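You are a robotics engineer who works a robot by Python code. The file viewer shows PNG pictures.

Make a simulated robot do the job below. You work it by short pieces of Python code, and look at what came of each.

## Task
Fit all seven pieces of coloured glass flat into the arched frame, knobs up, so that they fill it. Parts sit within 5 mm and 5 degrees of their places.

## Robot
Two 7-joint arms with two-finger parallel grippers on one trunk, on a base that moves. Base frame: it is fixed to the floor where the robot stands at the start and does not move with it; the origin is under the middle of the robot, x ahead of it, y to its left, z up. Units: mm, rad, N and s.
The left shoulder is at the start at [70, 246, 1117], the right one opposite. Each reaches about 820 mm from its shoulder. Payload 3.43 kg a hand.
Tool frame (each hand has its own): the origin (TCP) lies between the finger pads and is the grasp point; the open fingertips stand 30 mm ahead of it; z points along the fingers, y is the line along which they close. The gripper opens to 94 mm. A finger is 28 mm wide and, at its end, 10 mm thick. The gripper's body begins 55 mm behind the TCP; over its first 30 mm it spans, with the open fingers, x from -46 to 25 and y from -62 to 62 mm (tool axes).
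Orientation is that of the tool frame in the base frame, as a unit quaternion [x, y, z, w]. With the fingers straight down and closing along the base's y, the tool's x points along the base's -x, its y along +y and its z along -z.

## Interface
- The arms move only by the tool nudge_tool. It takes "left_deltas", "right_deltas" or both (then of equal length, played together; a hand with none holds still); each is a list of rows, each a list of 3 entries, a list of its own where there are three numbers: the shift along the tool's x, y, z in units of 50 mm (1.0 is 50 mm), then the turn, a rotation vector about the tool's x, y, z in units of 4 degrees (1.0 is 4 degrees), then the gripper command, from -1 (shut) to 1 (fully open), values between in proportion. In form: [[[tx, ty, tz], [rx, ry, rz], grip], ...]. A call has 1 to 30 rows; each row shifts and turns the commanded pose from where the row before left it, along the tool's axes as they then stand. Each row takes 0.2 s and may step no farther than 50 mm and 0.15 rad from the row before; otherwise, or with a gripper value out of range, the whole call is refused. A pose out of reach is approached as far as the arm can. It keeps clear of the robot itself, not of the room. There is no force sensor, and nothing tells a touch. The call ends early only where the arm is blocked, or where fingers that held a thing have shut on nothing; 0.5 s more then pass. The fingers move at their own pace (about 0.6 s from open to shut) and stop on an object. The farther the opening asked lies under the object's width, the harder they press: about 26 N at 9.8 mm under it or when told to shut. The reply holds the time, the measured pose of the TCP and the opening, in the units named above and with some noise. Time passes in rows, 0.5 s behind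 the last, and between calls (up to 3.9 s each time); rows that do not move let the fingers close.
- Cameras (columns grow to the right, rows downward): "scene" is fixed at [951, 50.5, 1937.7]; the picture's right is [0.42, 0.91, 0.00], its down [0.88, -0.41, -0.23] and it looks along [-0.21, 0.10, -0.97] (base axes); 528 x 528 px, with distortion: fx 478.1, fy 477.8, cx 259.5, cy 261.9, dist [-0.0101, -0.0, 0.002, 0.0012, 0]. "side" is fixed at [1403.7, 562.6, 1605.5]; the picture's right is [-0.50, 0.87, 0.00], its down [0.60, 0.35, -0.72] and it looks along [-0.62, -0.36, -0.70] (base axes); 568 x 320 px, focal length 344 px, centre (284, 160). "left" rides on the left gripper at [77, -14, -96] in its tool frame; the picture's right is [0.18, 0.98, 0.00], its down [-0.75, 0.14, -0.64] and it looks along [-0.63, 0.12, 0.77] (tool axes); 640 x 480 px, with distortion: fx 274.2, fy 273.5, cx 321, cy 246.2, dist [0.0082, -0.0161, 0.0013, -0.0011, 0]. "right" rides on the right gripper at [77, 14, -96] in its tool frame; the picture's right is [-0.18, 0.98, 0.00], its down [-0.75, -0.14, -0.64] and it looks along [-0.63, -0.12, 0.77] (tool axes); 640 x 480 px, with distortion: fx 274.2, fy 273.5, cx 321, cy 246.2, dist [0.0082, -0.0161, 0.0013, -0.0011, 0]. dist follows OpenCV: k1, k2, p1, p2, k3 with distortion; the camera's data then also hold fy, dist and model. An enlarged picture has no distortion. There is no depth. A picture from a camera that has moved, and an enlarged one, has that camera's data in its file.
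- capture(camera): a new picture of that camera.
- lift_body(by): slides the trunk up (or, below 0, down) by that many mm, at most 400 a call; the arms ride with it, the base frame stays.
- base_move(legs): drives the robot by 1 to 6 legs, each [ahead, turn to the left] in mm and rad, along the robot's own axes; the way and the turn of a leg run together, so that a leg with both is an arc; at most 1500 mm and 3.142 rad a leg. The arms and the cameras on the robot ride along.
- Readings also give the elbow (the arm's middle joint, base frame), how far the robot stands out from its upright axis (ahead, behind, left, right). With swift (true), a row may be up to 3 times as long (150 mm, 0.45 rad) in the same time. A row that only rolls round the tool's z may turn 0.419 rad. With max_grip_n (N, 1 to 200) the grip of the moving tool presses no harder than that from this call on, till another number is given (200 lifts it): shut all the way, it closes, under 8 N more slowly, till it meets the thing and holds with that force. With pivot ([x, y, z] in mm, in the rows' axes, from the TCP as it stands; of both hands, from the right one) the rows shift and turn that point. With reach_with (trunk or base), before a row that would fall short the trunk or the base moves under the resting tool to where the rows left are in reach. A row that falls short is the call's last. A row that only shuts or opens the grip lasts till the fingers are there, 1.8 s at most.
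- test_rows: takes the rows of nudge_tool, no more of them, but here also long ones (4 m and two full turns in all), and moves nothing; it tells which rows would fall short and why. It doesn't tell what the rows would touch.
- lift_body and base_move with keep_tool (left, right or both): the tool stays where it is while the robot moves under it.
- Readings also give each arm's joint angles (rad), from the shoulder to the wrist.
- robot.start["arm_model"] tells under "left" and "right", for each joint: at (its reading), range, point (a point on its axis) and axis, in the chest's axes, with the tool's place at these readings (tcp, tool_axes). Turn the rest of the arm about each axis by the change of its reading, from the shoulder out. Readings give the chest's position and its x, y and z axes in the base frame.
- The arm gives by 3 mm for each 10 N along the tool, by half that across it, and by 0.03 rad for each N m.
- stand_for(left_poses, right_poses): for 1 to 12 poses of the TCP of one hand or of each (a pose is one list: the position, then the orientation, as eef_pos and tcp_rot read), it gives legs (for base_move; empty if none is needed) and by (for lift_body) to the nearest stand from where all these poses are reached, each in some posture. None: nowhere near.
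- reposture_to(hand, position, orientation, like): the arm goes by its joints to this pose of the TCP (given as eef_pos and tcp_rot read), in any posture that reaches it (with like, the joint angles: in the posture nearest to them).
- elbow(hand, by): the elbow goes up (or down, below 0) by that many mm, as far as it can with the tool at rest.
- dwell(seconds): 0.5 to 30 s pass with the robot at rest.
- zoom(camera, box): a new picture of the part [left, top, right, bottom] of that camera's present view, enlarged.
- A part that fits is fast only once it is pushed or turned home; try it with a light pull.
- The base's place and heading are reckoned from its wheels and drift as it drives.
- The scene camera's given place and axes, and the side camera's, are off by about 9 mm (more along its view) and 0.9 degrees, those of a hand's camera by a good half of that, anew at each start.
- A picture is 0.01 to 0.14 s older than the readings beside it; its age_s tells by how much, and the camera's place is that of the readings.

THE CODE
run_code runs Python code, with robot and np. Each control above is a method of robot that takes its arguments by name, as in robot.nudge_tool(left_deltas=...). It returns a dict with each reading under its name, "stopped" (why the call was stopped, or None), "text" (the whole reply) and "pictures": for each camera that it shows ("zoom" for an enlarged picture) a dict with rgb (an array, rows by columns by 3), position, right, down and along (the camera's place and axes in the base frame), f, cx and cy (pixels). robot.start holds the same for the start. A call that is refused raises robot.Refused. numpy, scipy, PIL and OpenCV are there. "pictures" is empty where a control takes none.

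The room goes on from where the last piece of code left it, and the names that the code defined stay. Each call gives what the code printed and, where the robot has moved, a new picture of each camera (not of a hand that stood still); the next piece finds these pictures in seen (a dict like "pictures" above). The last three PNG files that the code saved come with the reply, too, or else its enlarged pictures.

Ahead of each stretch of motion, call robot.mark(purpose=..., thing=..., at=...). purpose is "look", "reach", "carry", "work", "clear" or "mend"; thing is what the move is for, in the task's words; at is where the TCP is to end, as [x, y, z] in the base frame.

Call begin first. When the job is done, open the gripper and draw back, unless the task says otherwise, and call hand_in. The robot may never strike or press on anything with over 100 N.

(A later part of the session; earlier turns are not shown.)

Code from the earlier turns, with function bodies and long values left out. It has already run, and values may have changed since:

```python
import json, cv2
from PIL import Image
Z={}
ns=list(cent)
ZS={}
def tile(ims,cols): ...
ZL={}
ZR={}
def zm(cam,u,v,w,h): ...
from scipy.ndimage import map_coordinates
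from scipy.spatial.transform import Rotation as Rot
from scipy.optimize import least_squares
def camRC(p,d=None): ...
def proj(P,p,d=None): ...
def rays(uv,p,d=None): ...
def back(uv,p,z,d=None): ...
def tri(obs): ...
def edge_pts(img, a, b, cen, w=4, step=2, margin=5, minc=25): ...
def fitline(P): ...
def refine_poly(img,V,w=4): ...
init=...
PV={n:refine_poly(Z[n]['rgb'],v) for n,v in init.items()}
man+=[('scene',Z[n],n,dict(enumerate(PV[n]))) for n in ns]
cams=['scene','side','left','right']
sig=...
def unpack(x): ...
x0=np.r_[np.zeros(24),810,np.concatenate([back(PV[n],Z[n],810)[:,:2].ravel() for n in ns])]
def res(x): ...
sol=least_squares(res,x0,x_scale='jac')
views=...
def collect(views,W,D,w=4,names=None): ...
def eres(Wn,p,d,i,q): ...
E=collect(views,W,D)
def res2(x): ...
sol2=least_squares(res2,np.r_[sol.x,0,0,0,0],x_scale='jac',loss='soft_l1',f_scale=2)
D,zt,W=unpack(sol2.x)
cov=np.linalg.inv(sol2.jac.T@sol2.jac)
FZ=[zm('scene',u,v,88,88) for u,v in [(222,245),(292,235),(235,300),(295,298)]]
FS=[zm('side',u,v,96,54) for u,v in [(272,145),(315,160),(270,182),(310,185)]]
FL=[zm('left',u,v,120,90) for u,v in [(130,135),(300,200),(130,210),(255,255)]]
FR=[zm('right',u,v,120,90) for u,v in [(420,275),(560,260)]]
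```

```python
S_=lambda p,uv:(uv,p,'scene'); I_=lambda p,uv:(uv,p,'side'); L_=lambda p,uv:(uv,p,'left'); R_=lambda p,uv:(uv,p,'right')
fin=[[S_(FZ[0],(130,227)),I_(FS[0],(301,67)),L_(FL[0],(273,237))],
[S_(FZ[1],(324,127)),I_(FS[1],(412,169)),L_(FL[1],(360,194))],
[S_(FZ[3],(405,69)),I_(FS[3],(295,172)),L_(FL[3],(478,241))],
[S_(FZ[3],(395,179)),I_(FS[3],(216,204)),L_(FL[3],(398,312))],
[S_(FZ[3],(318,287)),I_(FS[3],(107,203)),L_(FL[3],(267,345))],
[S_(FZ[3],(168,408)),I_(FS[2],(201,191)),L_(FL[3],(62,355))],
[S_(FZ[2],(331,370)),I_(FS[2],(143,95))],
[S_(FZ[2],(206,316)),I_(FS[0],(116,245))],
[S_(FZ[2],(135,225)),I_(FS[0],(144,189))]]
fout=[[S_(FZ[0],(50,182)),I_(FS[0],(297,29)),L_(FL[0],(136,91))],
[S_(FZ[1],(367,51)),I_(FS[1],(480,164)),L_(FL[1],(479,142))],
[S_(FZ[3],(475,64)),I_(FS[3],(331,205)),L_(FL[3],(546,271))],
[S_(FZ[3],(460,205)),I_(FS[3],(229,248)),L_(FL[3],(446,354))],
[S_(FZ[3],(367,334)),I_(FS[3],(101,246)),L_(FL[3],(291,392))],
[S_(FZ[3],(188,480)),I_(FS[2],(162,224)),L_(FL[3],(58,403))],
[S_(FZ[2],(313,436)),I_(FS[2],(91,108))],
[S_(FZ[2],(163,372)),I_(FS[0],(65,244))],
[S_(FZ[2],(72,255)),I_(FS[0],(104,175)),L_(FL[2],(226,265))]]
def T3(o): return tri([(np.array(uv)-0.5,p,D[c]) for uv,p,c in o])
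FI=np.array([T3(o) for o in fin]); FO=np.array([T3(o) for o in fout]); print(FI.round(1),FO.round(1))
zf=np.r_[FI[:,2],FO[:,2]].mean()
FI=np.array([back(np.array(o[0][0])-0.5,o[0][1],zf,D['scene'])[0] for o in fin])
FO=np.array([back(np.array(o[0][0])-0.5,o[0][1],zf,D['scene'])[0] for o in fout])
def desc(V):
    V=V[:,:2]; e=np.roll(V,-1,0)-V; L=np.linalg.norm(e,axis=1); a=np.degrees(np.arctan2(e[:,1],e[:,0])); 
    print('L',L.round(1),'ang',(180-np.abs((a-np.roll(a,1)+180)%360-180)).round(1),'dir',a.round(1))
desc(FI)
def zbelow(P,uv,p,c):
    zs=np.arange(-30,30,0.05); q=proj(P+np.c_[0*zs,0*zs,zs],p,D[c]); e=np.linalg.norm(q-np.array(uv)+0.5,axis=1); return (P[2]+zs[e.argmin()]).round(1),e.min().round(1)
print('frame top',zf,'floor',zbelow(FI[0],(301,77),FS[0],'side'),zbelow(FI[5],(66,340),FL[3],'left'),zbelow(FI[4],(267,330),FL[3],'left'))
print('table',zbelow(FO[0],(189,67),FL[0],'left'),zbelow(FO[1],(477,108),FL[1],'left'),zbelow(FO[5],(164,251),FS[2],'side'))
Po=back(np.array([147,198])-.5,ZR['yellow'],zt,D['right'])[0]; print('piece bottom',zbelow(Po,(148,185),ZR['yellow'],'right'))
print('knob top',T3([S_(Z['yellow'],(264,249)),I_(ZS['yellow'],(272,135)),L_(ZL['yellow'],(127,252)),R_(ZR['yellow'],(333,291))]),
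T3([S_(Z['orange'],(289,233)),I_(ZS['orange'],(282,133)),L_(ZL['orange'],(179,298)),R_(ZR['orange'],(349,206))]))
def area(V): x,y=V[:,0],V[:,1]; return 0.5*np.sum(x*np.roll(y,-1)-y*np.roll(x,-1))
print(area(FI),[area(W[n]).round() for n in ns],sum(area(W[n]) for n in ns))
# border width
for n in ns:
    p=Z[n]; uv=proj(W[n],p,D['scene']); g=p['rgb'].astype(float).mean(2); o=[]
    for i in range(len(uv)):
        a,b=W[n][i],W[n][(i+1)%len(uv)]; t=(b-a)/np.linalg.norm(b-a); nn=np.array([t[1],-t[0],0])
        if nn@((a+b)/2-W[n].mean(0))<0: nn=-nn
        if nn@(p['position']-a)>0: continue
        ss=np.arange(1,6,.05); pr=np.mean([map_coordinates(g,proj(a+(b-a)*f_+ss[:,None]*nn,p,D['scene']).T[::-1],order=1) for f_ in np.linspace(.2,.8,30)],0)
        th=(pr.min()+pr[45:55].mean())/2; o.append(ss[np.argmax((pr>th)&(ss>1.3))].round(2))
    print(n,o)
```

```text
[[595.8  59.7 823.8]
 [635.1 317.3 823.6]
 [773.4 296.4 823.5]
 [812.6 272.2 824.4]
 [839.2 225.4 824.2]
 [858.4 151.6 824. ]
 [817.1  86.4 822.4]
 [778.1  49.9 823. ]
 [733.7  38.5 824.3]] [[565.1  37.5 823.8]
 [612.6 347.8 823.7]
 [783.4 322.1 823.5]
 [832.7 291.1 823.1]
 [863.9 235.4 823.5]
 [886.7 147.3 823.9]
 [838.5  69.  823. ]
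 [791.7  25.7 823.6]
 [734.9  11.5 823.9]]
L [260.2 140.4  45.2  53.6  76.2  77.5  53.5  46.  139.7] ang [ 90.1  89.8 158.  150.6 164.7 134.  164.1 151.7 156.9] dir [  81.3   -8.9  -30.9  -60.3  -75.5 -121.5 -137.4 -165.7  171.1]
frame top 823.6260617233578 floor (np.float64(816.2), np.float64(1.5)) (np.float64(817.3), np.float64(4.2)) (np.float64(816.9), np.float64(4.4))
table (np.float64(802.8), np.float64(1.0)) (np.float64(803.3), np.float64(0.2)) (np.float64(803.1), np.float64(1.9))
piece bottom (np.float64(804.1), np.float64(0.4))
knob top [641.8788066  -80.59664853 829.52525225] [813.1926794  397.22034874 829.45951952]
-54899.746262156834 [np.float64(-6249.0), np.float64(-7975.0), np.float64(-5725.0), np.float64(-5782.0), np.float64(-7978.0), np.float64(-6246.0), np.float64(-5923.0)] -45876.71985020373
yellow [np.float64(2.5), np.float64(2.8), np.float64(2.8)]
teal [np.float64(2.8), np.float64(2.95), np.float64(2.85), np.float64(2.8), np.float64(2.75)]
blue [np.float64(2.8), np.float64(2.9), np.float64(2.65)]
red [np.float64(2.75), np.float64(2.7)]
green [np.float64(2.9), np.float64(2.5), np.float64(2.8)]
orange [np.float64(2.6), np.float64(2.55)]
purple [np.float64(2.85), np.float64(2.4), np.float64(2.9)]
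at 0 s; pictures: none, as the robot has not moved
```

```python
def R2(a): return np.array([[np.cos(a),-np.sin(a)],[np.sin(a),np.cos(a)]])
def offs(V,d):
    V=V[:,:2]; e=np.roll(V,-1,0)-V; e=e/np.linalg.norm(e,axis=1)[:,None]; n=np.c_[-e[:,1],e[:,0]]*(1 if area(V)<0 else -1); m=np.roll(n,1,0)
    return V+d*(n+m)/(1+(n*m).sum(1))[:,None]
def centroid(V):
    x,y=V[:,0],V[:,1]; c=x*np.roll(y,-1)-y*np.roll(x,-1); return np.array([((x+np.roll(x,-1))*c).sum(),((y+np.roll(y,-1))*c).sum()])/(3*c.sum())
ktop={'yellow':(264,249),'teal':(243,267),'blue':(250,277),'red':(268,258),'green':(278,249),'orange':(289,233),'purple':(285,263)}
K={n:back(np.array(ktop[n])-.5,Z[n],829.5,D['scene'])[0,:2] for n in ns}
for n in ns: print(n,K[n].round(1),centroid(offs(W[n],2.7)).round(1))
K={n:centroid(offs(W[n],2.7)) for n in ns}
LOC={n:W[n][:,:2]-K[n] for n in ns}
def edir(V,i): e=V[(i+1)%len(V)]-V[i]; return np.arctan2(e[1],e[0])
F2=FI[:,:2]
def onedge(n,i,fi,frac):
    O=offs(LOC[n],3.5); a=edir(F2,fi)-edir(O,i); m=(O[i]+O[(i+1)%len(O)])/2
    return np.r_[F2[fi]+(F2[(fi+1)%9]-F2[fi])*frac-R2(a)@m,a]
G0={'teal':onedge('teal',4,3,.5),'purple':onedge('purple',3,6,.5),'red':onedge('red',0,1,49/140),'orange':onedge('orange',2,1,114/140),'blue':onedge('blue',3,0,43/260),'yellow':onedge('yellow',3,0,143/260),'green':onedge('green',1,8,46/140)}
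def place(n,g,d=0): return (offs(LOC[n],d) if d else LOC[n])@R2(g[2]).T+g[:2]
col={'yellow':(230,190,20),'teal':(10,150,140),'blue':(20,50,180),'red':(200,30,30),'green':(30,150,30),'orange':(240,100,10),'purple':(110,30,160)}
def plan(G,fn='a.png',sc=3):
    im=np.full((960,960,3),255,np.uint8); c=F2.mean(0)-[25,0]
    f=lambda V:(np.c_[480-(V[:,1]-c[1])*sc,480-(V[:,0]-c[0])*sc]*16).astype(np.int32)
    cv2.polylines(im,[f(F2)],True,(120,60,20),1,cv2.LINE_AA,4)
    for n in G:
        cv2.fillPoly(im,[f(place(n,G[n],2.7))],(0,0,0),cv2.LINE_AA,4); cv2.fillPoly(im,[f(place(n,G[n]))],col[n],cv2.LINE_AA,4)
        cv2.circle(im,tuple(int(v) for v in f(G[n][None,:2])[0]),11*sc*16,(255,255,255),1,cv2.LINE_AA,4)
    Image.fromarray(im).save(fn)
def adj(G):
    polys={n:place(n,G[n],2.7) for n in G}; polys['F']=F2[::-1]; out=[]; ks=list(polys)
    for ia,a in enumerate(ks):
        for b in ks[ia+1:]:
            A,B=polys[a],polys[b]
            for i in range(len(A)):
                for j in range(len(B)):
                    if abs((edir(A,i)-edir(B,j))%(2*np.pi)-np.pi)>0.12: continue
                    p0,p1=A[i],A[(i+1)%len(A)]; L=np.linalg.norm(p1-p0); t=(p1-p0)/L; nn=np.array([-t[1],t[0]])
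                    q=B[[j,(j+1)%len(B)]]-p0; s_=np.sort(q@t); lo,hi=max(0,s_[0]),min(L,s_[1])
                    if hi-lo>4 and np.abs(q@nn).min()<7: out.append((a,i,b,j,lo/L,hi/L))
    return out
def gaps(G,AD):
    polys={n:place(n,G[n],2.7) for n in G}; polys['F']=F2[::-1]; o=[]
    for a,i,b,j,l,h in AD:
        A,B=polys[a],polys[b]; p0,p1=A[i],A[(i+1)%len(A)]; q0,q1=B[j],B[(j+1)%len(B)]; t=(q1-q0)/np.linalg.norm(q1-q0); nn=np.array([-t[1],t[0]])
        o.append([(p0+(p1-p0)*f_-q0)@nn for f_ in (l,h)])
    return np.array(o)
AD=adj(G0); isF=np.array([a[2]=='F' for a in AD])
def rg(x): return (gaps({n:x[3*i:3*i+3] for i,n in enumerate(ns)},AD)-np.where(isF,x[-1],x[-2])[:,None]).ravel()
sg=least_squares(rg,np.r_[np.concatenate([G0[n] for n in ns]),1,1]); G={n:sg.x[3*i:3*i+3].copy() for i,n in enumerate(ns)}
print(sg.x[-2:])
for a,g in zip(AD,gaps(G,AD)): print(a[:4],g.round(2))
for n in ns:
    G[n][2]=(G[n][2]+np.pi)%(2*np.pi)-np.pi; print(n,K[n].round(1),'->',G[n][:2].round(1),np.degrees(G[n][2]).round(1))
plan(G)
```

```text
yellow [641.8 -80.7] [642.1 -80.4]
teal [865.1 -97.9] [864.7 -98.1]
blue [ 889.5 -249.3] [ 890.1 -249.1]
red [1016.2  263.9] [1016.3  264.2]
green [1031.5  490.2] [1031.8  490.3]
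orange [813.3 397.4] [813.5 397.6]
purple [759.3 556.1] [759.6 556.2]
[1.92274195 0.71198847]
('teal', 0, 'purple', 1) [2.04 2.09]
('teal', 1, 'orange', 3) [1.99 1.9 ]
('teal', 2, 'F', 6) [0.66 0.46]
('teal', 3, 'F', 5) [0.37 1.22]
('teal', 4, 'F', 4) [0.84 0.88]
('teal', 5, 'F', 3) [0.82 0.82]
('teal', 6, 'F', 2) [0.44 0.56]
('purple', 0, 'green', 0) [1.94 1.87]
('purple', 2, 'F', 2) [0.56 0.85]
('purple', 3, 'F', 1) [0.99 0.42]
('purple', 4, 'F', 0) [0.73 0.54]
('purple', 5, 'F', 8) [0.95 0.9 ]
('red', 1, 'orange', 1) [1.91 1.98]
('red', 2, 'yellow', 0) [1.79 1.86]
('red', 0, 'F', 6) [0.72 0.52]
('red', 3, 'F', 7) [0.73 0.79]
('orange', 1, 'yellow', 1) [1.93 1.91]
('orange', 0, 'green', 3) [2.   1.94]
('orange', 2, 'F', 6) [0.76 0.74]
('blue', 0, 'yellow', 2) [1.79 1.85]
('blue', 1, 'green', 2) [1.9  1.94]
('blue', 2, 'F', 8) [0.7  0.53]
('blue', 3, 'F', 7) [0.68 0.8 ]
('yellow', 1, 'green', 2) [1.91 1.93]
('yellow', 3, 'F', 7) [0.59 0.69]
('green', 1, 'F', 8) [0.86 0.67]
yellow [642.1 -80.4] -> [654.3 195. ] -123.5
teal [864.7 -98.1] -> [807.8 207.9] 80.1
blue [ 890.1 -249.1] -> [640.  103.4] -84.8
red [1016.3  264.2] -> [678.2 273.4] -40.0
green [1031.8  490.3] -> [714.6 111.4] 162.4
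orange [813.5 397.6] -> [743.2 223.4] 99.6
purple [759.6 556.2] -> [781.2  95.2] -49.6
at 0 s; pictures: a.png
```

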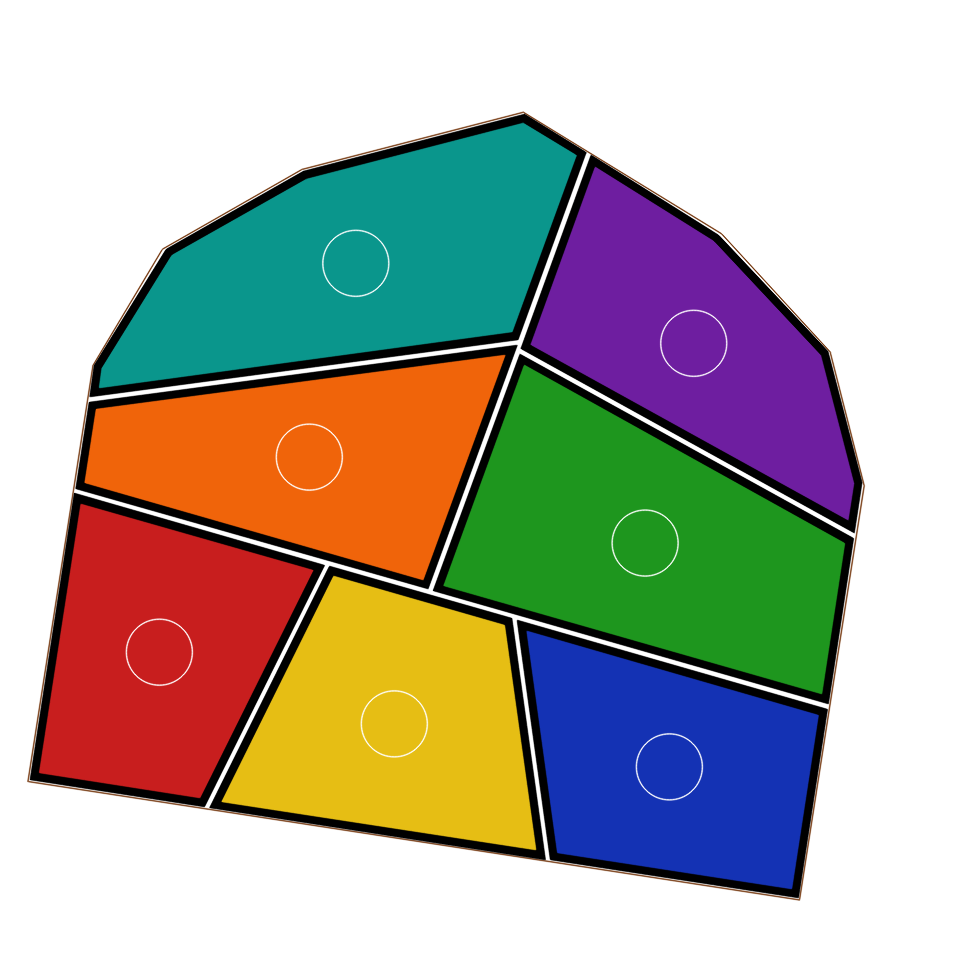

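```python
P0=robot.start['pictures']
print('table',back([(52,259),(431,161),(511,368),(93,490)],P0['scene'],803,D['scene']).round())
print('feet R',back([(280,113),(508,108)],P0['right'],0,D['right']).round(),'feet L',back([(158,20),(390,110)],P0['left'],0,D['left']).round())
def pl(uv,c):
    C,Dd=rays(uv,P0[c],D[c]); n=np.cross(Dd[0],Dd[1]); return n,n@C
def isect(uv,c,plane):
    C,Dd=rays(uv,P0[c],D[c]); n,d=plane; return C+Dd*((d-n@C)/(Dd@n))[:,None]
print('counter edge',isect([(137,527),(527,413)],'scene',pl([(0,57),(311,283)],'side')).round())
print('leg1',isect([(279,115),(242,212)],'right',pl([(158,21),(0,36)],'left')).round())
print('leg2',isect([(508,109),(639,175)],'right',pl([(390,112),(443,190)],'left')).round())
print('base corners z=300',back([(80,160),(97,207),(143,221),(192,203),(214,158),(194,113)],P0['scene'],300,D['scene']).round())
a=zm('side',320,90,320,180); b=zm('scene',140,115,230,230)
Image.fromarray(tile([a['rgb'],b['rgb']],2)).save('a.png')
# rectified knob views
def rect(p,c,cen,z,half,sc,ang=0):
    g=np.arange(-half,half,1/sc); U,V=np.meshgrid(g,g); L=np.c_[-V.ravel(),-U.ravel()]@R2(ang).T+cen
    uv=proj(np.c_[L,np.full(len(L),z)],p,c).astype(np.float32)
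    return cv2.remap(p['rgb'],uv[:,0].reshape(U.shape),uv[:,1].reshape(U.shape),cv2.INTER_CUBIC)
FA=np.radians(-8.85)
ims=[rect(Z[n],D['scene'],K[n],827,16,10,FA-G[n][2]) for n in ns]
ims=[cv2.normalize(i.max(2),None,0,255,cv2.NORM_MINMAX)[...,None].repeat(3,2) for i in ims]
Image.fromarray(tile(ims,4)).save('b.png')
```

```text
table [[ 491. -289.  803.]
 [ 640.  689.  803.]
 [1177.  606.  803.]
 [1026. -374.  803.]]
feet R [[ 530. -248.    0.]
 [ 678.  634.    0.]] feet L [[ 540. -236.    0.]
 [ 667.  632.   -0.]]
counter edge [[1081. -210. 1124.]
 [1181.  429. 1139.]]
leg1 [[ 549. -264.  -56.]
 [ 544. -258.  689.]]
leg2 [[713. 686. -87.]
 [682. 638. 582.]]
base corners z=300 [[ -29. -224.  300.]
 [ 171. -228.  300.]
 [ 289.  -95.  300.]
 [ 298.   92.  300.]
 [ 166.  234.  300.]
 [ -37.  237.  300.]]
at 0 s; pictures: a.png, b.png
```

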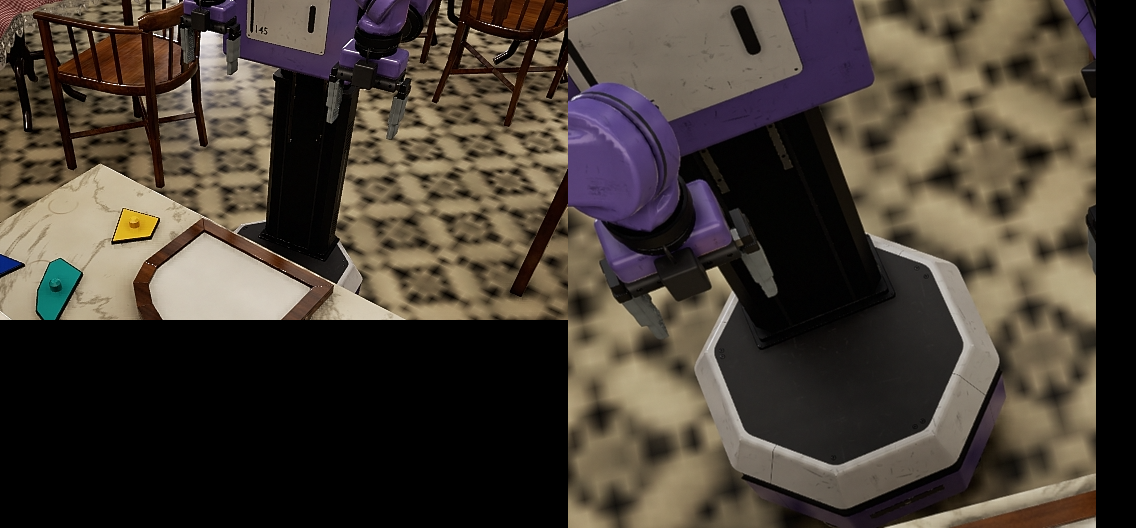

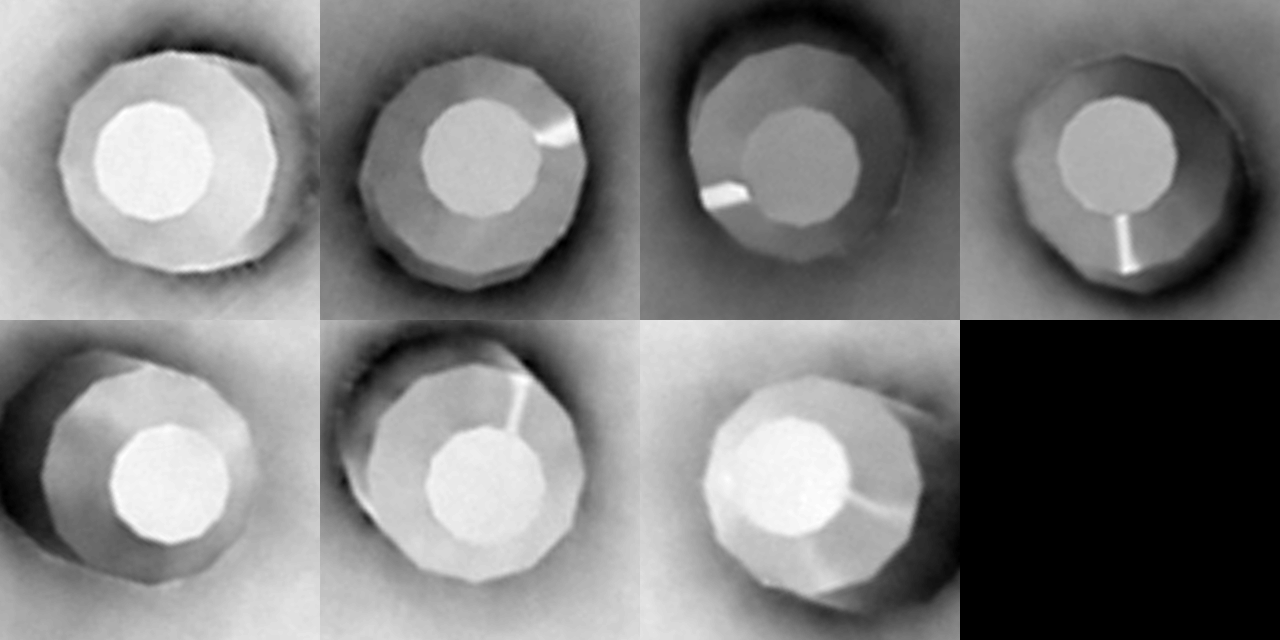

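```python
print('chest corner',T3([S_(b,(874-568,84)),I_(a,(335,79))]))
def Rdown(yaw): return Rot.from_euler('z',yaw)*Rot.from_quat([0,1,0,0])
def pose(xy,z,yawdeg): return [float(xy[0]),float(xy[1]),float(z)]+Rdown(np.radians(yawdeg)).as_quat().tolist()
rot={n:np.degrees(G[n][2]) for n in ns}
yawP={'blue':-53.85,'teal':36.15,'yellow':-83.85,'red':-23.85,'purple':-83.85,'green':96.15,'orange':96.15}
arm={'blue':'right','teal':'right','yellow':'right','red':'left','purple':'left','green':'left','orange':'left'}
lp=[];rp=[]
for n in ns:
    (lp if arm[n]=='left' else rp).extend([pose(K[n],843,yawP[n]-rot[n]),pose(K[n],910,yawP[n]-rot[n]),pose(G[n],857,yawP[n])])
o=robot.stand_for(left_poses=lp,right_poses=rp); print(o if o is None else o['text'])
AM=robot.start['arm_model']
def fk(h,q,allp=False):
    m=AM[h]; R=np.eye(3); t=np.zeros(3); pts=[]
    for i in range(7):
        ax=np.array(m['axis'][i]); ax=ax/np.linalg.norm(ax); p=np.array(m['point'][i]); Ri=Rot.from_rotvec(ax*(q[i]-m['at'][i])).as_matrix()
        pts.append(R@p+t); t=R@(p-Ri@p)+t; R=R@Ri
    out=(R@np.array(m['tcp'])+t,R@np.array(m['tool_axes']).T)
    return out+(np.array(pts),) if allp else out
for h in AM:
    q=np.array(AM[h]['at']); 
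    for q4 in (0.035,0.15,0.3,0.5,0.7,2.5):
        q[3]=q4; P=fk(h,q,True)[2]; print(h,q4,np.linalg.norm(P[5]-P[1]).round(1),end='; ')
```

```text
chest corner [162.36687619 150.03176172 988.52216846]
legs: [[0.0, 0.38], [403.9, 0.0], [0.0, -0.642]]
by: 100.0
left 0.035 625.0; left 0.15 626.7; left 0.3 625.9; left 0.5 619.4; left 0.7 606.7; left 2.5 256.6; right 0.035 625.0; right 0.15 626.7; right 0.3 625.9; right 0.5 619.4; right 0.7 606.7; right 2.5 256.6;
at 0 s; pictures: scene, side
```

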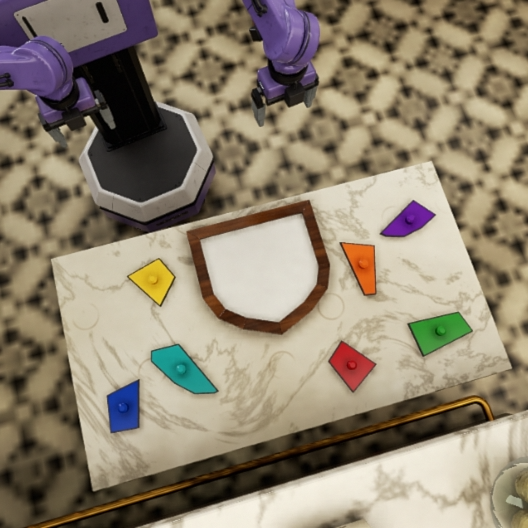

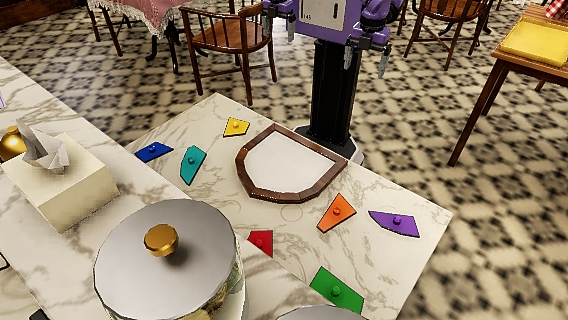

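```python
def drive(legs):
    x=y=h=0
    for L,a_ in legs:
        c=L*np.sinc(a_/2/np.pi); x+=c*np.cos(h+a_/2); y+=c*np.sin(h+a_/2); h+=a_
    return np.array([x,y,h])
mk=lambda v:[[45,v[0]],[v[1],0],[45,-0.155-v[0]]]
v=least_squares(lambda v:drive(mk(v))[:2]-[342,150],[.4,300]).x; legs=[[float(a_),float(b_)] for a_,b_ in mk(v)]; print(legs)
e=R2(-.155)@[351.7,-65.4]+[342,150]
robot.mark(purpose='reach',thing='pieces of coloured glass',at=[float(e[0]),float(e[1]),1065.6])
rd=robot.base_move(legs=legs); print(rd['text'])
for c,p in rd['pictures'].items(): print(c,{k:v for k,v in p.items() if k in('position','right','down','along')})
```

```text
[[45.0, 0.4785769839794519], [287.3031671451183, 0.0], [45.0, -0.633576983979452]]
time: 5.3
left_eef_pos: [876.7, 392.4, 1105.7]
left_tcp_rot: [0.075, 0.997, 0.0, 0.001]
left_width: 94.1
left_joint angles: [2.864, 0.007, -0.182, 1.66, 0.456, -1.429, 0.216]
left_elbow: [553.4, 380.1, 1385.8]
right_eef_pos: [678.7, 39.6, 1065.5]
right_tcp_rot: [0.075, 0.997, 0.001, 0.0]
right_width: 94.2
right_joint angles: [2.4, 0.583, 1.218, 2.105, 1.737, 1.656, -2.309]
right_elbow: [530.7, -259.6, 1300.7]
trunk travel left (down, up): [-697.0, 143.0]
robot x, y, heading: [340.0, 158.2, -0.152]
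stands out: [543.0, 272.0, 377.0, 452.0]
chest position: [340.6, 154.8, 1117.5]
chest axes: [[0.9887, -0.1496, 0.0002], [0.1496, 0.9887, -0.0005], [-0.0001, 0.0005, 1.0]]
at 5 s; pictures: scene, right, left, side
```

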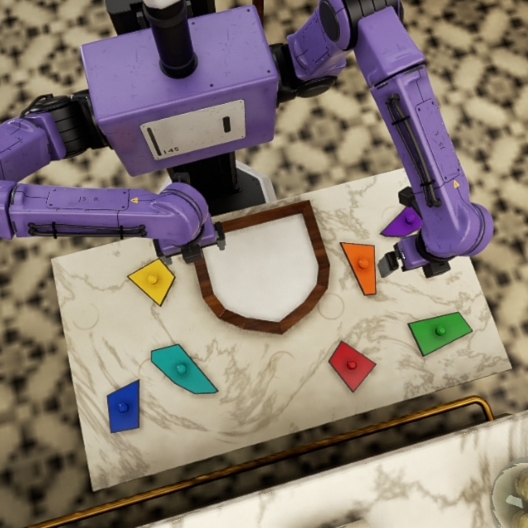

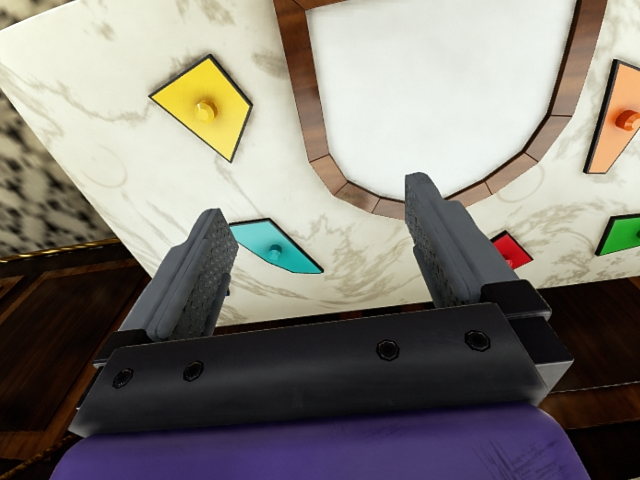

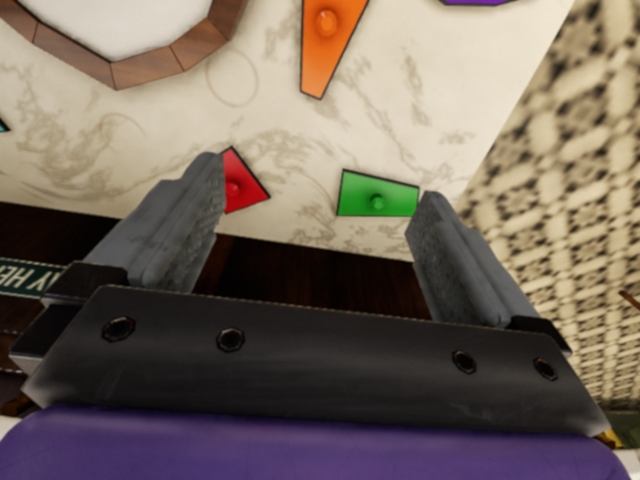

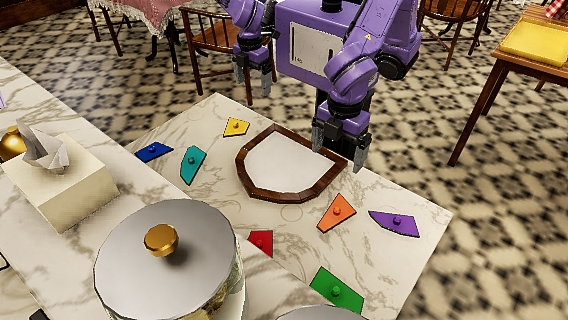

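```python
for i in range(4):
    c=robot.capture(camera='right'); 
    if i==0: print(c.keys(), c['text'])
    print({k:v for k,v in c['pictures']['right'].items() if k in('position','right','down','along')}, c.get('right_eef_pos'),c.get('right_tcp_rot'))
print({k:v for k,v in seen['right'].items() if k in('position','right','down','along')})
print(rd['right_tcp_rot'],rd['left_tcp_rot'])
for h in ('left','right'):
    for rr,pp in ((robot.start,P0),(rd,seen)):
        Rt=Rot.from_quat(rr[h+'_tcp_rot']).as_matrix(); R,C=camRC(pp[h]); print(h,(Rt.T@(C-rr[h+'_eef_pos'])).round(2),np.degrees(Rot.from_matrix(Rt.T@R).as_rotvec()).round(2))
rd1=rd; P1=dict(seen)
GS={'left':zm('side',340,150,96,54),'right':zm('side',253,72,96,54)}
Image.fromarray(tile([cv2.resize(g['rgb'],None,fx=2,fy=2,interpolation=cv2.INTER_CUBIC) for g in GS.values()],1)).save('a.png')
GF={'right':[zm('right',210,240,107,80),zm('right',430,205,107,80)],'left':[zm('left',200,185,107,80),zm('left',440,225,107,80)]}
Image.fromarray(tile([g['rgb'] for h in GF for g in GF[h]],2)).save('b.png')
```

```text
dict_keys(['stopped', 'text', 'taken', 'pictures']) taken
{'position': array([ 604.4,   63.9, 1162. ]), 'right': array([3.292e-01, 9.442e-01, 3.000e-04]), 'down': array([ 0.7232, -0.2524,  0.6429]), 'along': array([ 0.6072, -0.2114, -0.766 ])} None None
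{'position': array([ 604.4,   63.9, 1162. ]), 'right': array([3.292e-01, 9.442e-01, 3.000e-04]), 'down': array([ 0.7232, -0.2524,  0.6429]), 'along': array([ 0.6072, -0.2114, -0.766 ])} None None
{'position': array([ 604.4,   63.9, 1162. ]), 'right': array([3.292e-01, 9.442e-01, 3.000e-04]), 'down': array([ 0.7232, -0.2524,  0.6429]), 'along': array([ 0.6072, -0.2114, -0.766 ])} None None
{'position': array([ 604.4,   63.9, 1162. ]), 'right': array([3.292e-01, 9.442e-01, 3.000e-04]), 'down': array([ 0.7232, -0.2524,  0.6429]), 'along': array([ 0.6072, -0.2114, -0.766 ])} None None
{'position': array([ 604.4,   63.9, 1162. ]), 'right': array([3.292e-01, 9.442e-01, 3.000e-04]), 'down': array([ 0.7232, -0.2524,  0.6429]), 'along': array([ 0.6072, -0.2114, -0.766 ])}
[0.075, 0.997, 0.001, 0.0] [0.075, 0.997, 0.0, 0.001]
left [ 76.  -15.2 -98. ] [-33.17 -27.64  75.84]
left [ 76.59 -15.24 -96.16] [-33.19 -27.51  76.05]
right [ 74.5  15.2 -95.9] [-28.88 -34.84  95.99]
right [ 77.11  13.1  -96.46] [-28.96 -35.05  96.  ]
at 5 s; pictures: a.png, b.png
```

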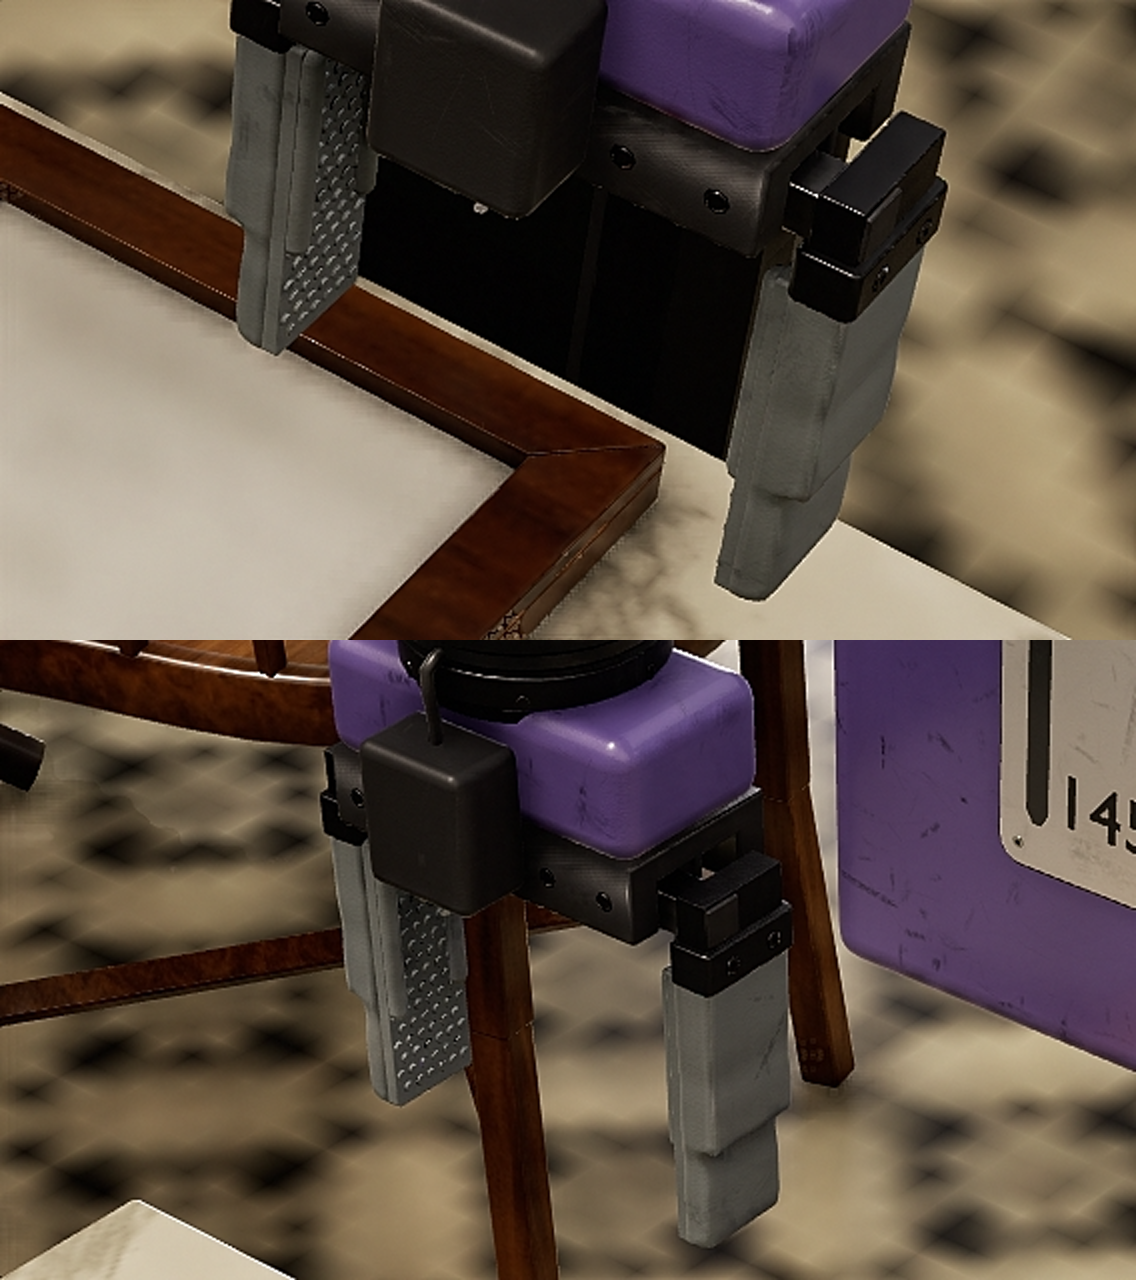

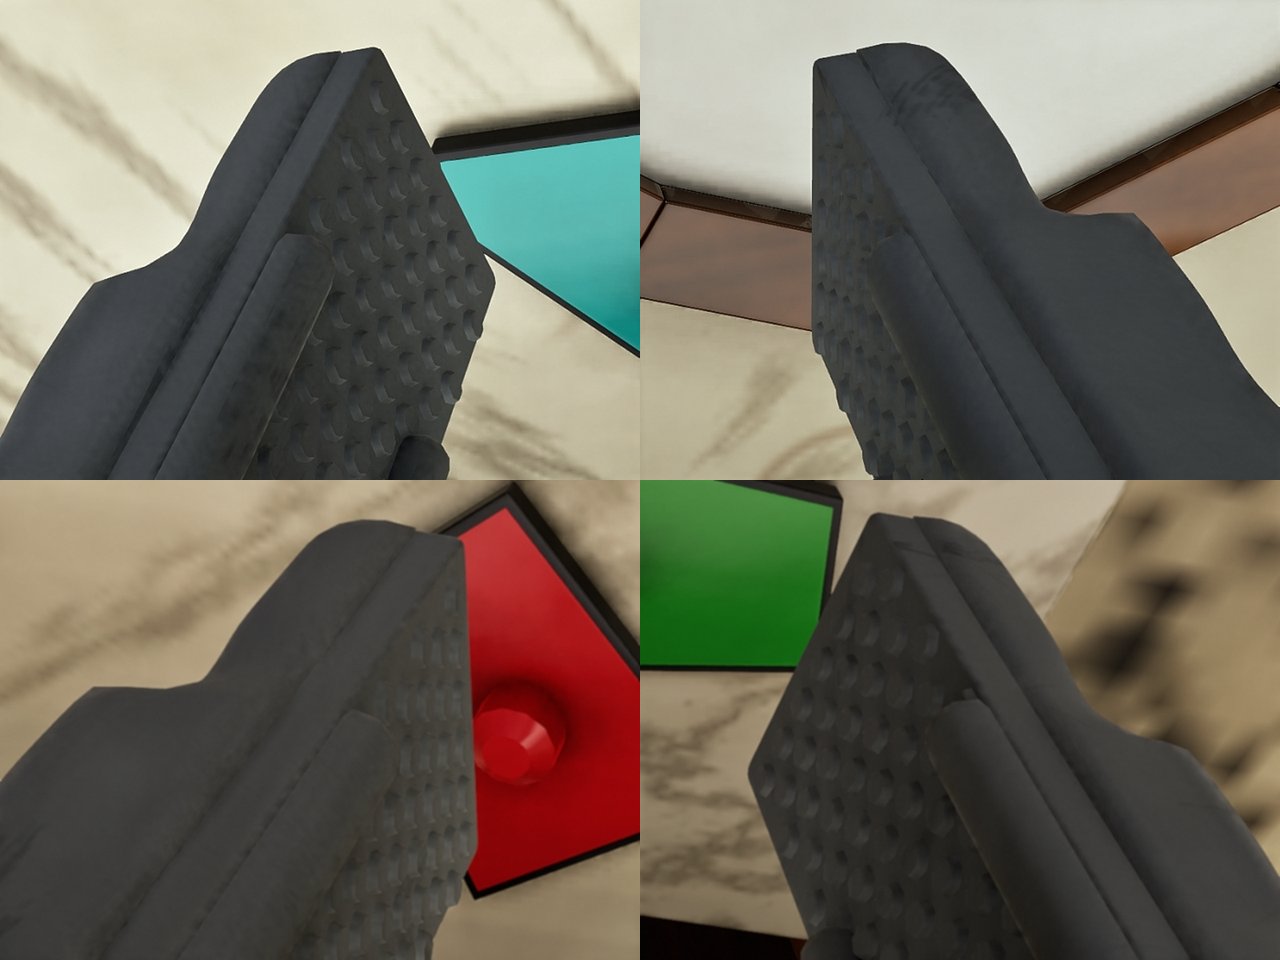

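```python
import time
BW=2.8
def TT(R,t):
    T=np.eye(4); T[:3,:3]=R; T[:3,3]=t; return T
def dT(d): return TT(cv2.Rodrigues(np.array(d[3:6],float))[0],d[:3])
def camT(p): return TT(*camRC(p))
def ap(T,P): return P@T[:3,:3].T+T[:3,3]
def inv(T): return TT(T[:3,:3].T,-T[:3,:3].T@T[:3,3])
def T2(g,z=0): return dT([g[0],g[1],z,0,0,g[2]])
def tcpT(rd,h): return TT(Rot.from_quat(rd[h+'_tcp_rot']).as_matrix(),rd[h+'_eef_pos'])
def pj(P,Tc,p):
    X=(np.atleast_2d(P)-Tc[:3,3])@Tc[:3,:3]; return np.c_[p['f']*X[:,0]/X[:,2]+p['cx']-.5,p['f']*X[:,1]/X[:,2]+p['cy']-.5]
def nrm(uv,p): uv=np.atleast_2d(uv); return np.c_[(uv[:,0]+.5-p['cx'])/p['f'],(uv[:,1]+.5-p['cy'])/p['f'],np.ones(len(uv))]
XN={}
for h,sy in (('left',-14),('right',14)):
    Rm=Rot.from_matrix([(inv(tcpT(rr,h))@camT(pp[h]))[:3,:3] for rr,pp in ((robot.start,P0),(rd1,P1))]).mean().as_matrix()
    XN[h]=TT(Rm,[77,sy,-96])
def prism(V,z0,z1,T=np.eye(4)):
    V=V[:,:2]; e=np.roll(V,-1,0)-V; n=np.c_[-e[:,1],e[:,0]]*(1 if area(V)<0 else -1); n/=np.linalg.norm(n,axis=1)[:,None]
    N=np.r_[np.c_[n,0*n[:,0]],[[0,0,1],[0,0,-1]]]; d=np.r_[(n*V).sum(1),z1,-z0]; N=N@T[:3,:3].T; return N,d+N@T[:3,3]
def box(x0,x1,y0,y1,z0,z1,T): return prism(np.array([[x0,y0],[x1,y0],[x1,y1],[x0,y1]],float),z0,z1,T)
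def hidden(P,C,solids):
    out=np.zeros(len(P),bool)
    for N,d in solids:
        num=d-P@N.T; den=(C-P)@N.T; den[np.abs(den)<1e-9]=1e-9; t=num/den
        out|=np.maximum(np.where(den<0,t,-1e9).max(1),0)<np.minimum(np.where(den>0,t,1e9).min(1),0.97)
    return out
def handsolids(T,w):
    o=[box(-48,27,-76,76,-100,-52,T),box(-55,55,-55,55,-260,-110,T)]
    for s_ in(1,-1): o+=[box(-16,16,s_*(w/2-2),s_*(w/2+13),-55,32,T),box(-18,18,s_*(w/2-2),s_*(w/2+19),-55,10,T),box(-20,20,s_*(w/2-2),s_*(w/2+24),-80,-42,T)]
    return o
circ=np.array([[np.cos(a_),np.sin(a_)] for a_ in np.arange(12)*np.pi/6])
def piecesolids(n,T): return [prism(offs(LOC[n],BW),-7,-0.3,T),prism(circ*12.5,0,20,T)]
def scan(p,Tc,A,B,nout,kind,solids,wmm,ref=None):
    L=np.linalg.norm(B-A); t=(B-A)/L; s_=np.arange(1.5,L-1.5,0.7); P=A+s_[:,None]*t; C=Tc[:3,3]
    P=P[((P-C)@Tc[:3,2])>20]
    if len(P)<5: return None
    H,Wd=p['rgb'].shape[:2]; u0=pj(P-nout*wmm,Tc,p); u1=pj(P+nout*wmm,Tc,p)
    ok=np.all([(u[:,0]>1)&(u[:,0]<Wd-2)&(u[:,1]>1)&(u[:,1]<H-2) for u in(u0,u1)],0)
    if ok.sum()<5: return None
    P,u0,u1=P[ok],u0[ok],u1[ok]
    ok=~(hidden(P-nout*wmm,C,solids)|hidden(P+nout*min(wmm,1.2),C,solids))
    if ok.sum()<5: return None
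    u0,u1=u0[ok],u1[ok]; m=max(30,int(3*np.linalg.norm(u1-u0,axis=1).max())); f_=np.linspace(0,1,m)
    Q=(u0[:,None]+(u1-u0)[:,None]*f_[None,:,None]).astype(np.float32)
    if 'f32' not in p: p['f32']=p['rgb'].astype(np.float32)
    I=cv2.remap(p['f32'],Q[...,0],Q[...,1],cv2.INTER_LINEAR); pts=[]; k=max(3,m//8)
    for j in range(len(I)):
        c0=I[j,:k].mean(0)
        if kind=='glass':
            ch=c0-c0.mean(); rf=np.array(ref)-np.mean(ref)
            if np.ptp(c0)<25 or ch@rf/np.linalg.norm(ch)/np.linalg.norm(rf)<0.88: continue
            v=I[j][:,c0.argmax()]; hi=v[:k].mean(); lo=v.min()
            if lo>0.65*hi: continue
        else:
            if not(c0[0]>c0[2]+8 and c0[0]>c0[1]+5): continue
            v=-I[j][:,1]; hi=v[:k].mean(); 
            if hi-v.min()<35: continue
            i0=np.argmax(v<hi-25); lo=v[i0:i0+int(3.0*m/np.linalg.norm(u1[j]-u0[j]))+2].min()
            if hi-lo<35: continue
        th=(hi+lo)/2; i=np.argmax(v<th)
        if i<k: continue
        pts.append(u0[j]+(u1[j]-u0[j])*(i-1+(v[i-1]-th)/(v[i-1]-v[i]))/(m-1))
    if len(pts)<5: return None
    pts=np.array(pts); l=cv2.fitLine(pts.astype(np.float32),cv2.DIST_L1,0,.01,.01).ravel(); e=(pts-l[2:])@[-l[1],l[0]]; g=np.abs(e)<0.8
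    if g.sum()<5 or g.mean()<0.5: return None
    pts=pts[g]; c=pts.mean(0); tt=np.linalg.svd(pts-c,full_matrices=False)[2][0]; sd=((pts-c)@tt).std()
    return nrm(np.array([c-tt*sd,c+tt*sd]),p),p['f']*min(1,np.sqrt(len(pts)/40))
def P3(V,z=0): return np.c_[V[:,:2],np.full(len(V),z)]
def outn(V,i):
    e=V[(i+1)%len(V)]-V[i]; n=np.array([-e[1],e[0],0]); return n/np.linalg.norm(n)
def detect(pics,Tc,poses,M,hands=(),wmm=2.2,frame=True):
    sol_=[s_ for n in poses for s_ in piecesolids(n,poses[n])]+[s_ for T,w in hands for s_ in handsolids(T,w)]
    Fi,Fo,zf=M['FI'].reshape(-1,2),M['FO'].reshape(-1,2),M['zf'][0]; C=Tc[:3,3]
    rim=[prism(np.array([Fi[i],Fi[(i+1)%9],Fo[(i+1)%9],Fo[i]]),zf-20,zf-1.0) for i in range(9)]; obs=[]
    for p in pics:
        for n,T in poses.items():
            V=ap(T,P3(LOC[n]))
            for i in range(len(V)):
                o=scan(p,Tc,V[i],V[(i+1)%len(V)],T[:3,:3]@outn(LOC[n],i),'glass',sol_+rim,wmm,col[n])
                if o: obs.append((n,i)+o)
        if frame:
            for nm,V,sg_ in(('FI',P3(Fi,zf),-1),('FO',P3(Fo,zf),1)):
                for i in range(9):
                    no=sg_*outn(V,i)
                    if no@(C-V[i])/(C[2]-zf)>-0.02: continue
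                    o=scan(p,Tc,V[i],V[(i+1)%9],no,'wood',sol_,wmm)
                    if o: obs.append((nm,i)+o)
        p.pop('f32',None)
    return obs
def pack(obs):
    d={}
    for n,i,r_,w in obs: d.setdefault(n,[]).extend([(i,*r_[0],w),(i,*r_[1],w)])
    return {n:(np.array(v)[:,0].astype(int),np.array(v)[:,1:4],np.array(v)[:,4]) for n,v in d.items()}
def lres(Vw,Tc,ob):
    i,r_,w=ob; X=(Vw-Tc[:3,3])@Tc[:3,:3]; l=np.cross(X,np.roll(X,-1,0))[i]; return (l*r_).sum(1)/np.hypot(l[:,0],l[:,1])*w
def tiles(h): return [robot.zoom(camera=h,box=[x,y,x+216,y+162])['pictures']['zoom'] for y in(0,162) for x in(0,212,424)]
M={'FI':FI[:,:2].ravel().copy(),'FO':FO[:,:2].ravel().copy(),'zf':np.array([zf]),'zt':np.array([zt]),'O':np.zeros(3),'fing':np.array([14,.7,29.7])}
for c in cams: M[c]=D[c].copy()
for n in ns: M['W'+n]=W[n][:,:2].ravel().copy()
PRI={c:(np.zeros(6),sig[c]) for c in cams}; PRI['O']=(np.zeros(3),np.array([6,6,.01])); PRI['fing']=(M['fing'].copy(),np.array([.7,.6,.4]))
PRI['left']=PRI['right']=(np.zeros(6),np.r_[3,3,5,[np.radians(.4)]*3])
ST={}
def stopT(M,k):
    s_=ST[k]; c=s_['cam']
    if c in('scene','side'): return T2(M['O'])@camT0[c]@dT(M[c])
    return (T2(M['O']) if s_.get('old') else np.eye(4))@s_['T']@dT(M['e'+k])@XN[c]@dT(M[c])
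camT0={c:camT(P0[c]) for c in('scene','side')}
def fixT(c): return T2(M['O'])@camT0[c]@dT(M[c])
def addstop(k,cam,T=None,**kw):
    ST[k]=dict(cam=cam,T=T,obs={},**kw)
    if T is not None: M['e'+k]=np.zeros(6); PRI['e'+k]=(np.zeros(6),np.r_[[.4]*3,[.002]*3])
home=lambda:{n:T2([*K[n],0],M['zt'][0]) for n in ns}
addstop('scene','scene'); addstop('side','side')
ST['scene']['obs']=pack(detect([Z[n] for n in ns]+FZ,stopT(M,'scene'),home(),M))
ST['side']['obs']=pack(detect([ZS[n] for n in ns]+FS,stopT(M,'side'),home(),M,wmm=3))
for h,pics in(('left',[ZL[n] for n in('yellow','orange','teal')]+FL),('right',[ZR['yellow'],ZR['orange']]+FR)):
    addstop(h+'0',h,tcpT(robot.start,h),old=True)
    ST[h+'0']['obs']=pack(detect(pics,camT(pics[0])@dT(D[h]),home(),M,[(tcpT(robot.start,h),94)]))
    addstop(h+'1',h,tcpT(rd1,h)); ST[h+'1']['pics']=tiles(h)
PT=[(nm,i,{'scene':'scene','side':'side','left':'left0'}[c],nrm(np.array(uv)-.5,p)[0,:2],p['f']) for nm,ff in(('FI',fin),('FO',fout)) for i,o in enumerate(ff) for uv,p,c in o]
FG=[(h,None,sx,sy,nrm(np.array(uv)-.5,GF[h][j])[0,:2],GF[h][j]['f']/3) for h,j,sx,sy,uv in[('right',0,1,-1,(379,46)),('right',0,-1,-1,(496,278)),('right',1,1,1,(173,60)),('right',1,-1,1,(172,348)),('left',0,1,-1,(464,58)),('left',0,-1,-1,(478,375)),('left',1,1,1,(231,32)),('left',1,-1,1,(107,294))]]
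FG+=[(h,h+'1',sx,sy,nrm(np.array(uv)/2-.5,GS[h])[0,:2],GS[h]['f']/1.5) for h,sx,sy,uv in[('left',-1,-1,(279,355)),('left',1,-1,(356,288)),('left',-1,1,(716,584)),('right',-1,-1,(400,466)),('right',1,-1,(471,425)),('right',-1,1,(678,597))]]
def verts(M,n,k):
    if n in('FI','FO'): return P3(M[n].reshape(-1,2),M['zf'][0])
    return P3(M['W'+n].reshape(-1,2),M['zt'][0])
def resid(M,det=False):
    o={('pri',k):(M[k]-m)/s_ for k,(m,s_) in PRI.items()}; Tc={k:stopT(M,k) for k in ST}
    for k in ST:
        for n,ob in ST[k]['obs'].items(): o[k,n]=lres(verts(M,n,k),Tc[k],ob)/(0.7 if n in('FI','FO') else 0.3)
    def pr(P,T,xy,f): X=(P-T[:3,3])@T[:3,:3]; return (X[:2]/X[2]-xy)*f
    o['pt','']=np.concatenate([pr(np.r_[M[nm][2*i:2*i+2],M['zf']],Tc[k],xy,f)/2 for nm,i,k,xy,f in PT])
    a_,b_,c_=M['fing']; q=[]
    for h,k,sx,sy,xy,f in FG:
        P=np.array([sx*a_,sy*(47.05+b_),c_])
        q.append(pr(P,XN[h]@dT(M[h]),xy,f) if k is None else pr(ap(ST[k]['T']@dT(M['e'+k]),P),Tc['side'],xy,f))
    o['fg','']=np.concatenate(q)
    return o if det else np.concatenate(list(o.values()))
def bundle(iters=6,show=True):
    global K,LOC,F2
    ks=list(M); sz=np.cumsum([0]+[len(M[k]) for k in ks]); un=lambda x:{k:x[sz[i]:sz[i+1]] for i,k in enumerate(ks)}
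    x=np.concatenate([M[k] for k in ks])
    for it in range(iters):
        r0=resid(un(x))
        if it<2:
            J=np.empty((len(r0),len(x)))
            for j in range(len(x)):
                y=x.copy(); y[j]+=1e-6; J[:,j]=(resid(un(y))-r0)/1e-6
        dx=np.zeros(len(x))
        for _ in range(8):
            rr=r0+J@dx; w=1/(1+(rr/3)**2)**(.5 if it<2 else 1); H=J.T@(J*w[:,None]); dx=-np.linalg.solve(H,J.T@(w*r0))
        x=x+dx
    M.update({k:v.copy() for k,v in un(x).items()}); SD=un(np.sqrt(np.diag(np.linalg.inv(H))))
    for n in ns:
        V=M['W'+n].reshape(-1,2); K[n]=centroid(offs(V,BW)); LOC[n]=V-K[n]
    F2=M['FI'].reshape(-1,2)
    if show:
        for c in cams: print(c,M[c][:3].round(2),np.degrees(M[c][3:]).round(2),'sd',SD[c][:3].round(2),np.degrees(SD[c][3:]).round(2))
        for k in('O','zt','zf','fing'): print(k,M[k].round(3),SD[k].round(3))
        print({k:round(float(np.sqrt((v**2).mean())),1) for k,v in resid(M,True).items() if np.sqrt((v**2).mean())>1.2})
t0=time.time(); bundle(); print(time.time()-t0)
for w_ in(5,2.2):
    for h in('left','right'):
        k=h+'1'; ST[k]['obs']=pack(detect(ST[k]['pics'],stopT(M,k),home(),M,[(ST[k]['T'],94)],wmm=w_)); print(k,{n:len(v[0]) for n,v in ST[k]['obs'].items()})
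    bundle()
print({n:K[n].round(1) for n in ns},time.time()-t0)
```

```text
scene [-1.86 -4.83 -3.59] [-0.02  0.47 -0.49] sd [1.23 1.68 1.66] [0.07 0.05 0.09]
side [ 1.57  1.07 -7.37] [-0.38 -0.07 -0.11] sd [1.66 1.41 2.03] [0.02 0.07 0.06]
left [-1.9   1.9  10.35] [-0.5   0.14  0.09] sd [0.33 0.42 0.89] [0.12 0.12 0.1 ]
right [ 3.6  -3.38  0.32] [0.12 0.17 0.49] sd [0.39 0.49 0.95] [0.14 0.13 0.1 ]
O [-4.128  2.272 -0.007] [2.060e+00 1.892e+00 2.000e-03]
zt [806.887] [1.244]
zf [820.412] [1.23]
fing [13.775  0.551 29.669] [0.134 0.277 0.395]
{}
0.9971556663513184
left1 {'teal': 6, 'FI': 6, 'FO': 6, 'red': 6, 'orange': 6, 'purple': 6, 'green': 6}
right1 {'yellow': 12, 'FO': 16, 'orange': 12, 'teal': 12, 'green': 6}
scene [-2.53 -6.72 -2.4 ] [-0.06  0.48 -0.45] sd [1.11 1.27 1.3 ] [0.06 0.04 0.08]
side [ 1.77 -0.69 -5.27] [-0.39 -0.06 -0.08] sd [1.51 0.74 1.5 ] [0.02 0.06 0.06]
left [-1.74  2.09  9.71] [-0.47  0.08  0.1 ] sd [0.25 0.36 0.46] [0.09 0.09 0.08]
right [ 3.64 -3.4  -0.16] [0.1  0.16 0.52] sd [0.28 0.37 0.49] [0.09 0.09 0.08]
O [-1.328  1.89  -0.005] [0.74  1.18  0.002]
zt [808.284] [0.624]
zf [821.745] [0.62]
fing [13.833  0.728 29.679] [0.107 0.133 0.395]
{('left1', 'FI'): 4.0}
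left1 {'teal': 6, 'FI': 6, 'FO': 6, 'red': 6, 'orange': 6, 'purple': 8, 'green': 6}
right1 {'yellow': 12, 'FO': 16, 'orange': 12, 'teal': 12, 'green': 6}
scene [-2.48 -6.47 -2.39] [-0.05  0.47 -0.45] sd [1.11 1.26 1.29] [0.06 0.04 0.08]
side [ 1.66 -0.65 -5.3 ] [-0.39 -0.05 -0.08] sd [1.51 0.74 1.49] [0.02 0.06 0.06]
left [-1.76  2.1   9.79] [-0.46  0.09  0.1 ] sd [0.25 0.35 0.46] [0.09 0.09 0.08]
right [ 3.63 -3.42 -0.11] [0.1  0.16 0.52] sd [0.28 0.37 0.49] [0.09 0.09 0.08]
O [-1.327  1.787 -0.005] [0.74  1.177 0.002]
zt [808.292] [0.624]
zf [821.732] [0.62]
fing [13.827  0.708 29.678] [0.107 0.133 0.395]
{('left1', 'FI'): 2.8}
{'yellow': array([638.6, -80.9]), 'teal': array([ 861.1, -100.1]), 'blue': array([ 885.3, -251.4]), 'red': array([1015.4,  261.1]), 'green': array([1032.5,  487. ]), 'orange': array([813.5, 395.9]), 'purple': array([760.9, 554.9])} 4.308223485946655
at 5 s; pictures: 064_zoom.png, 065_zoom.png, 066_zoom.png
```

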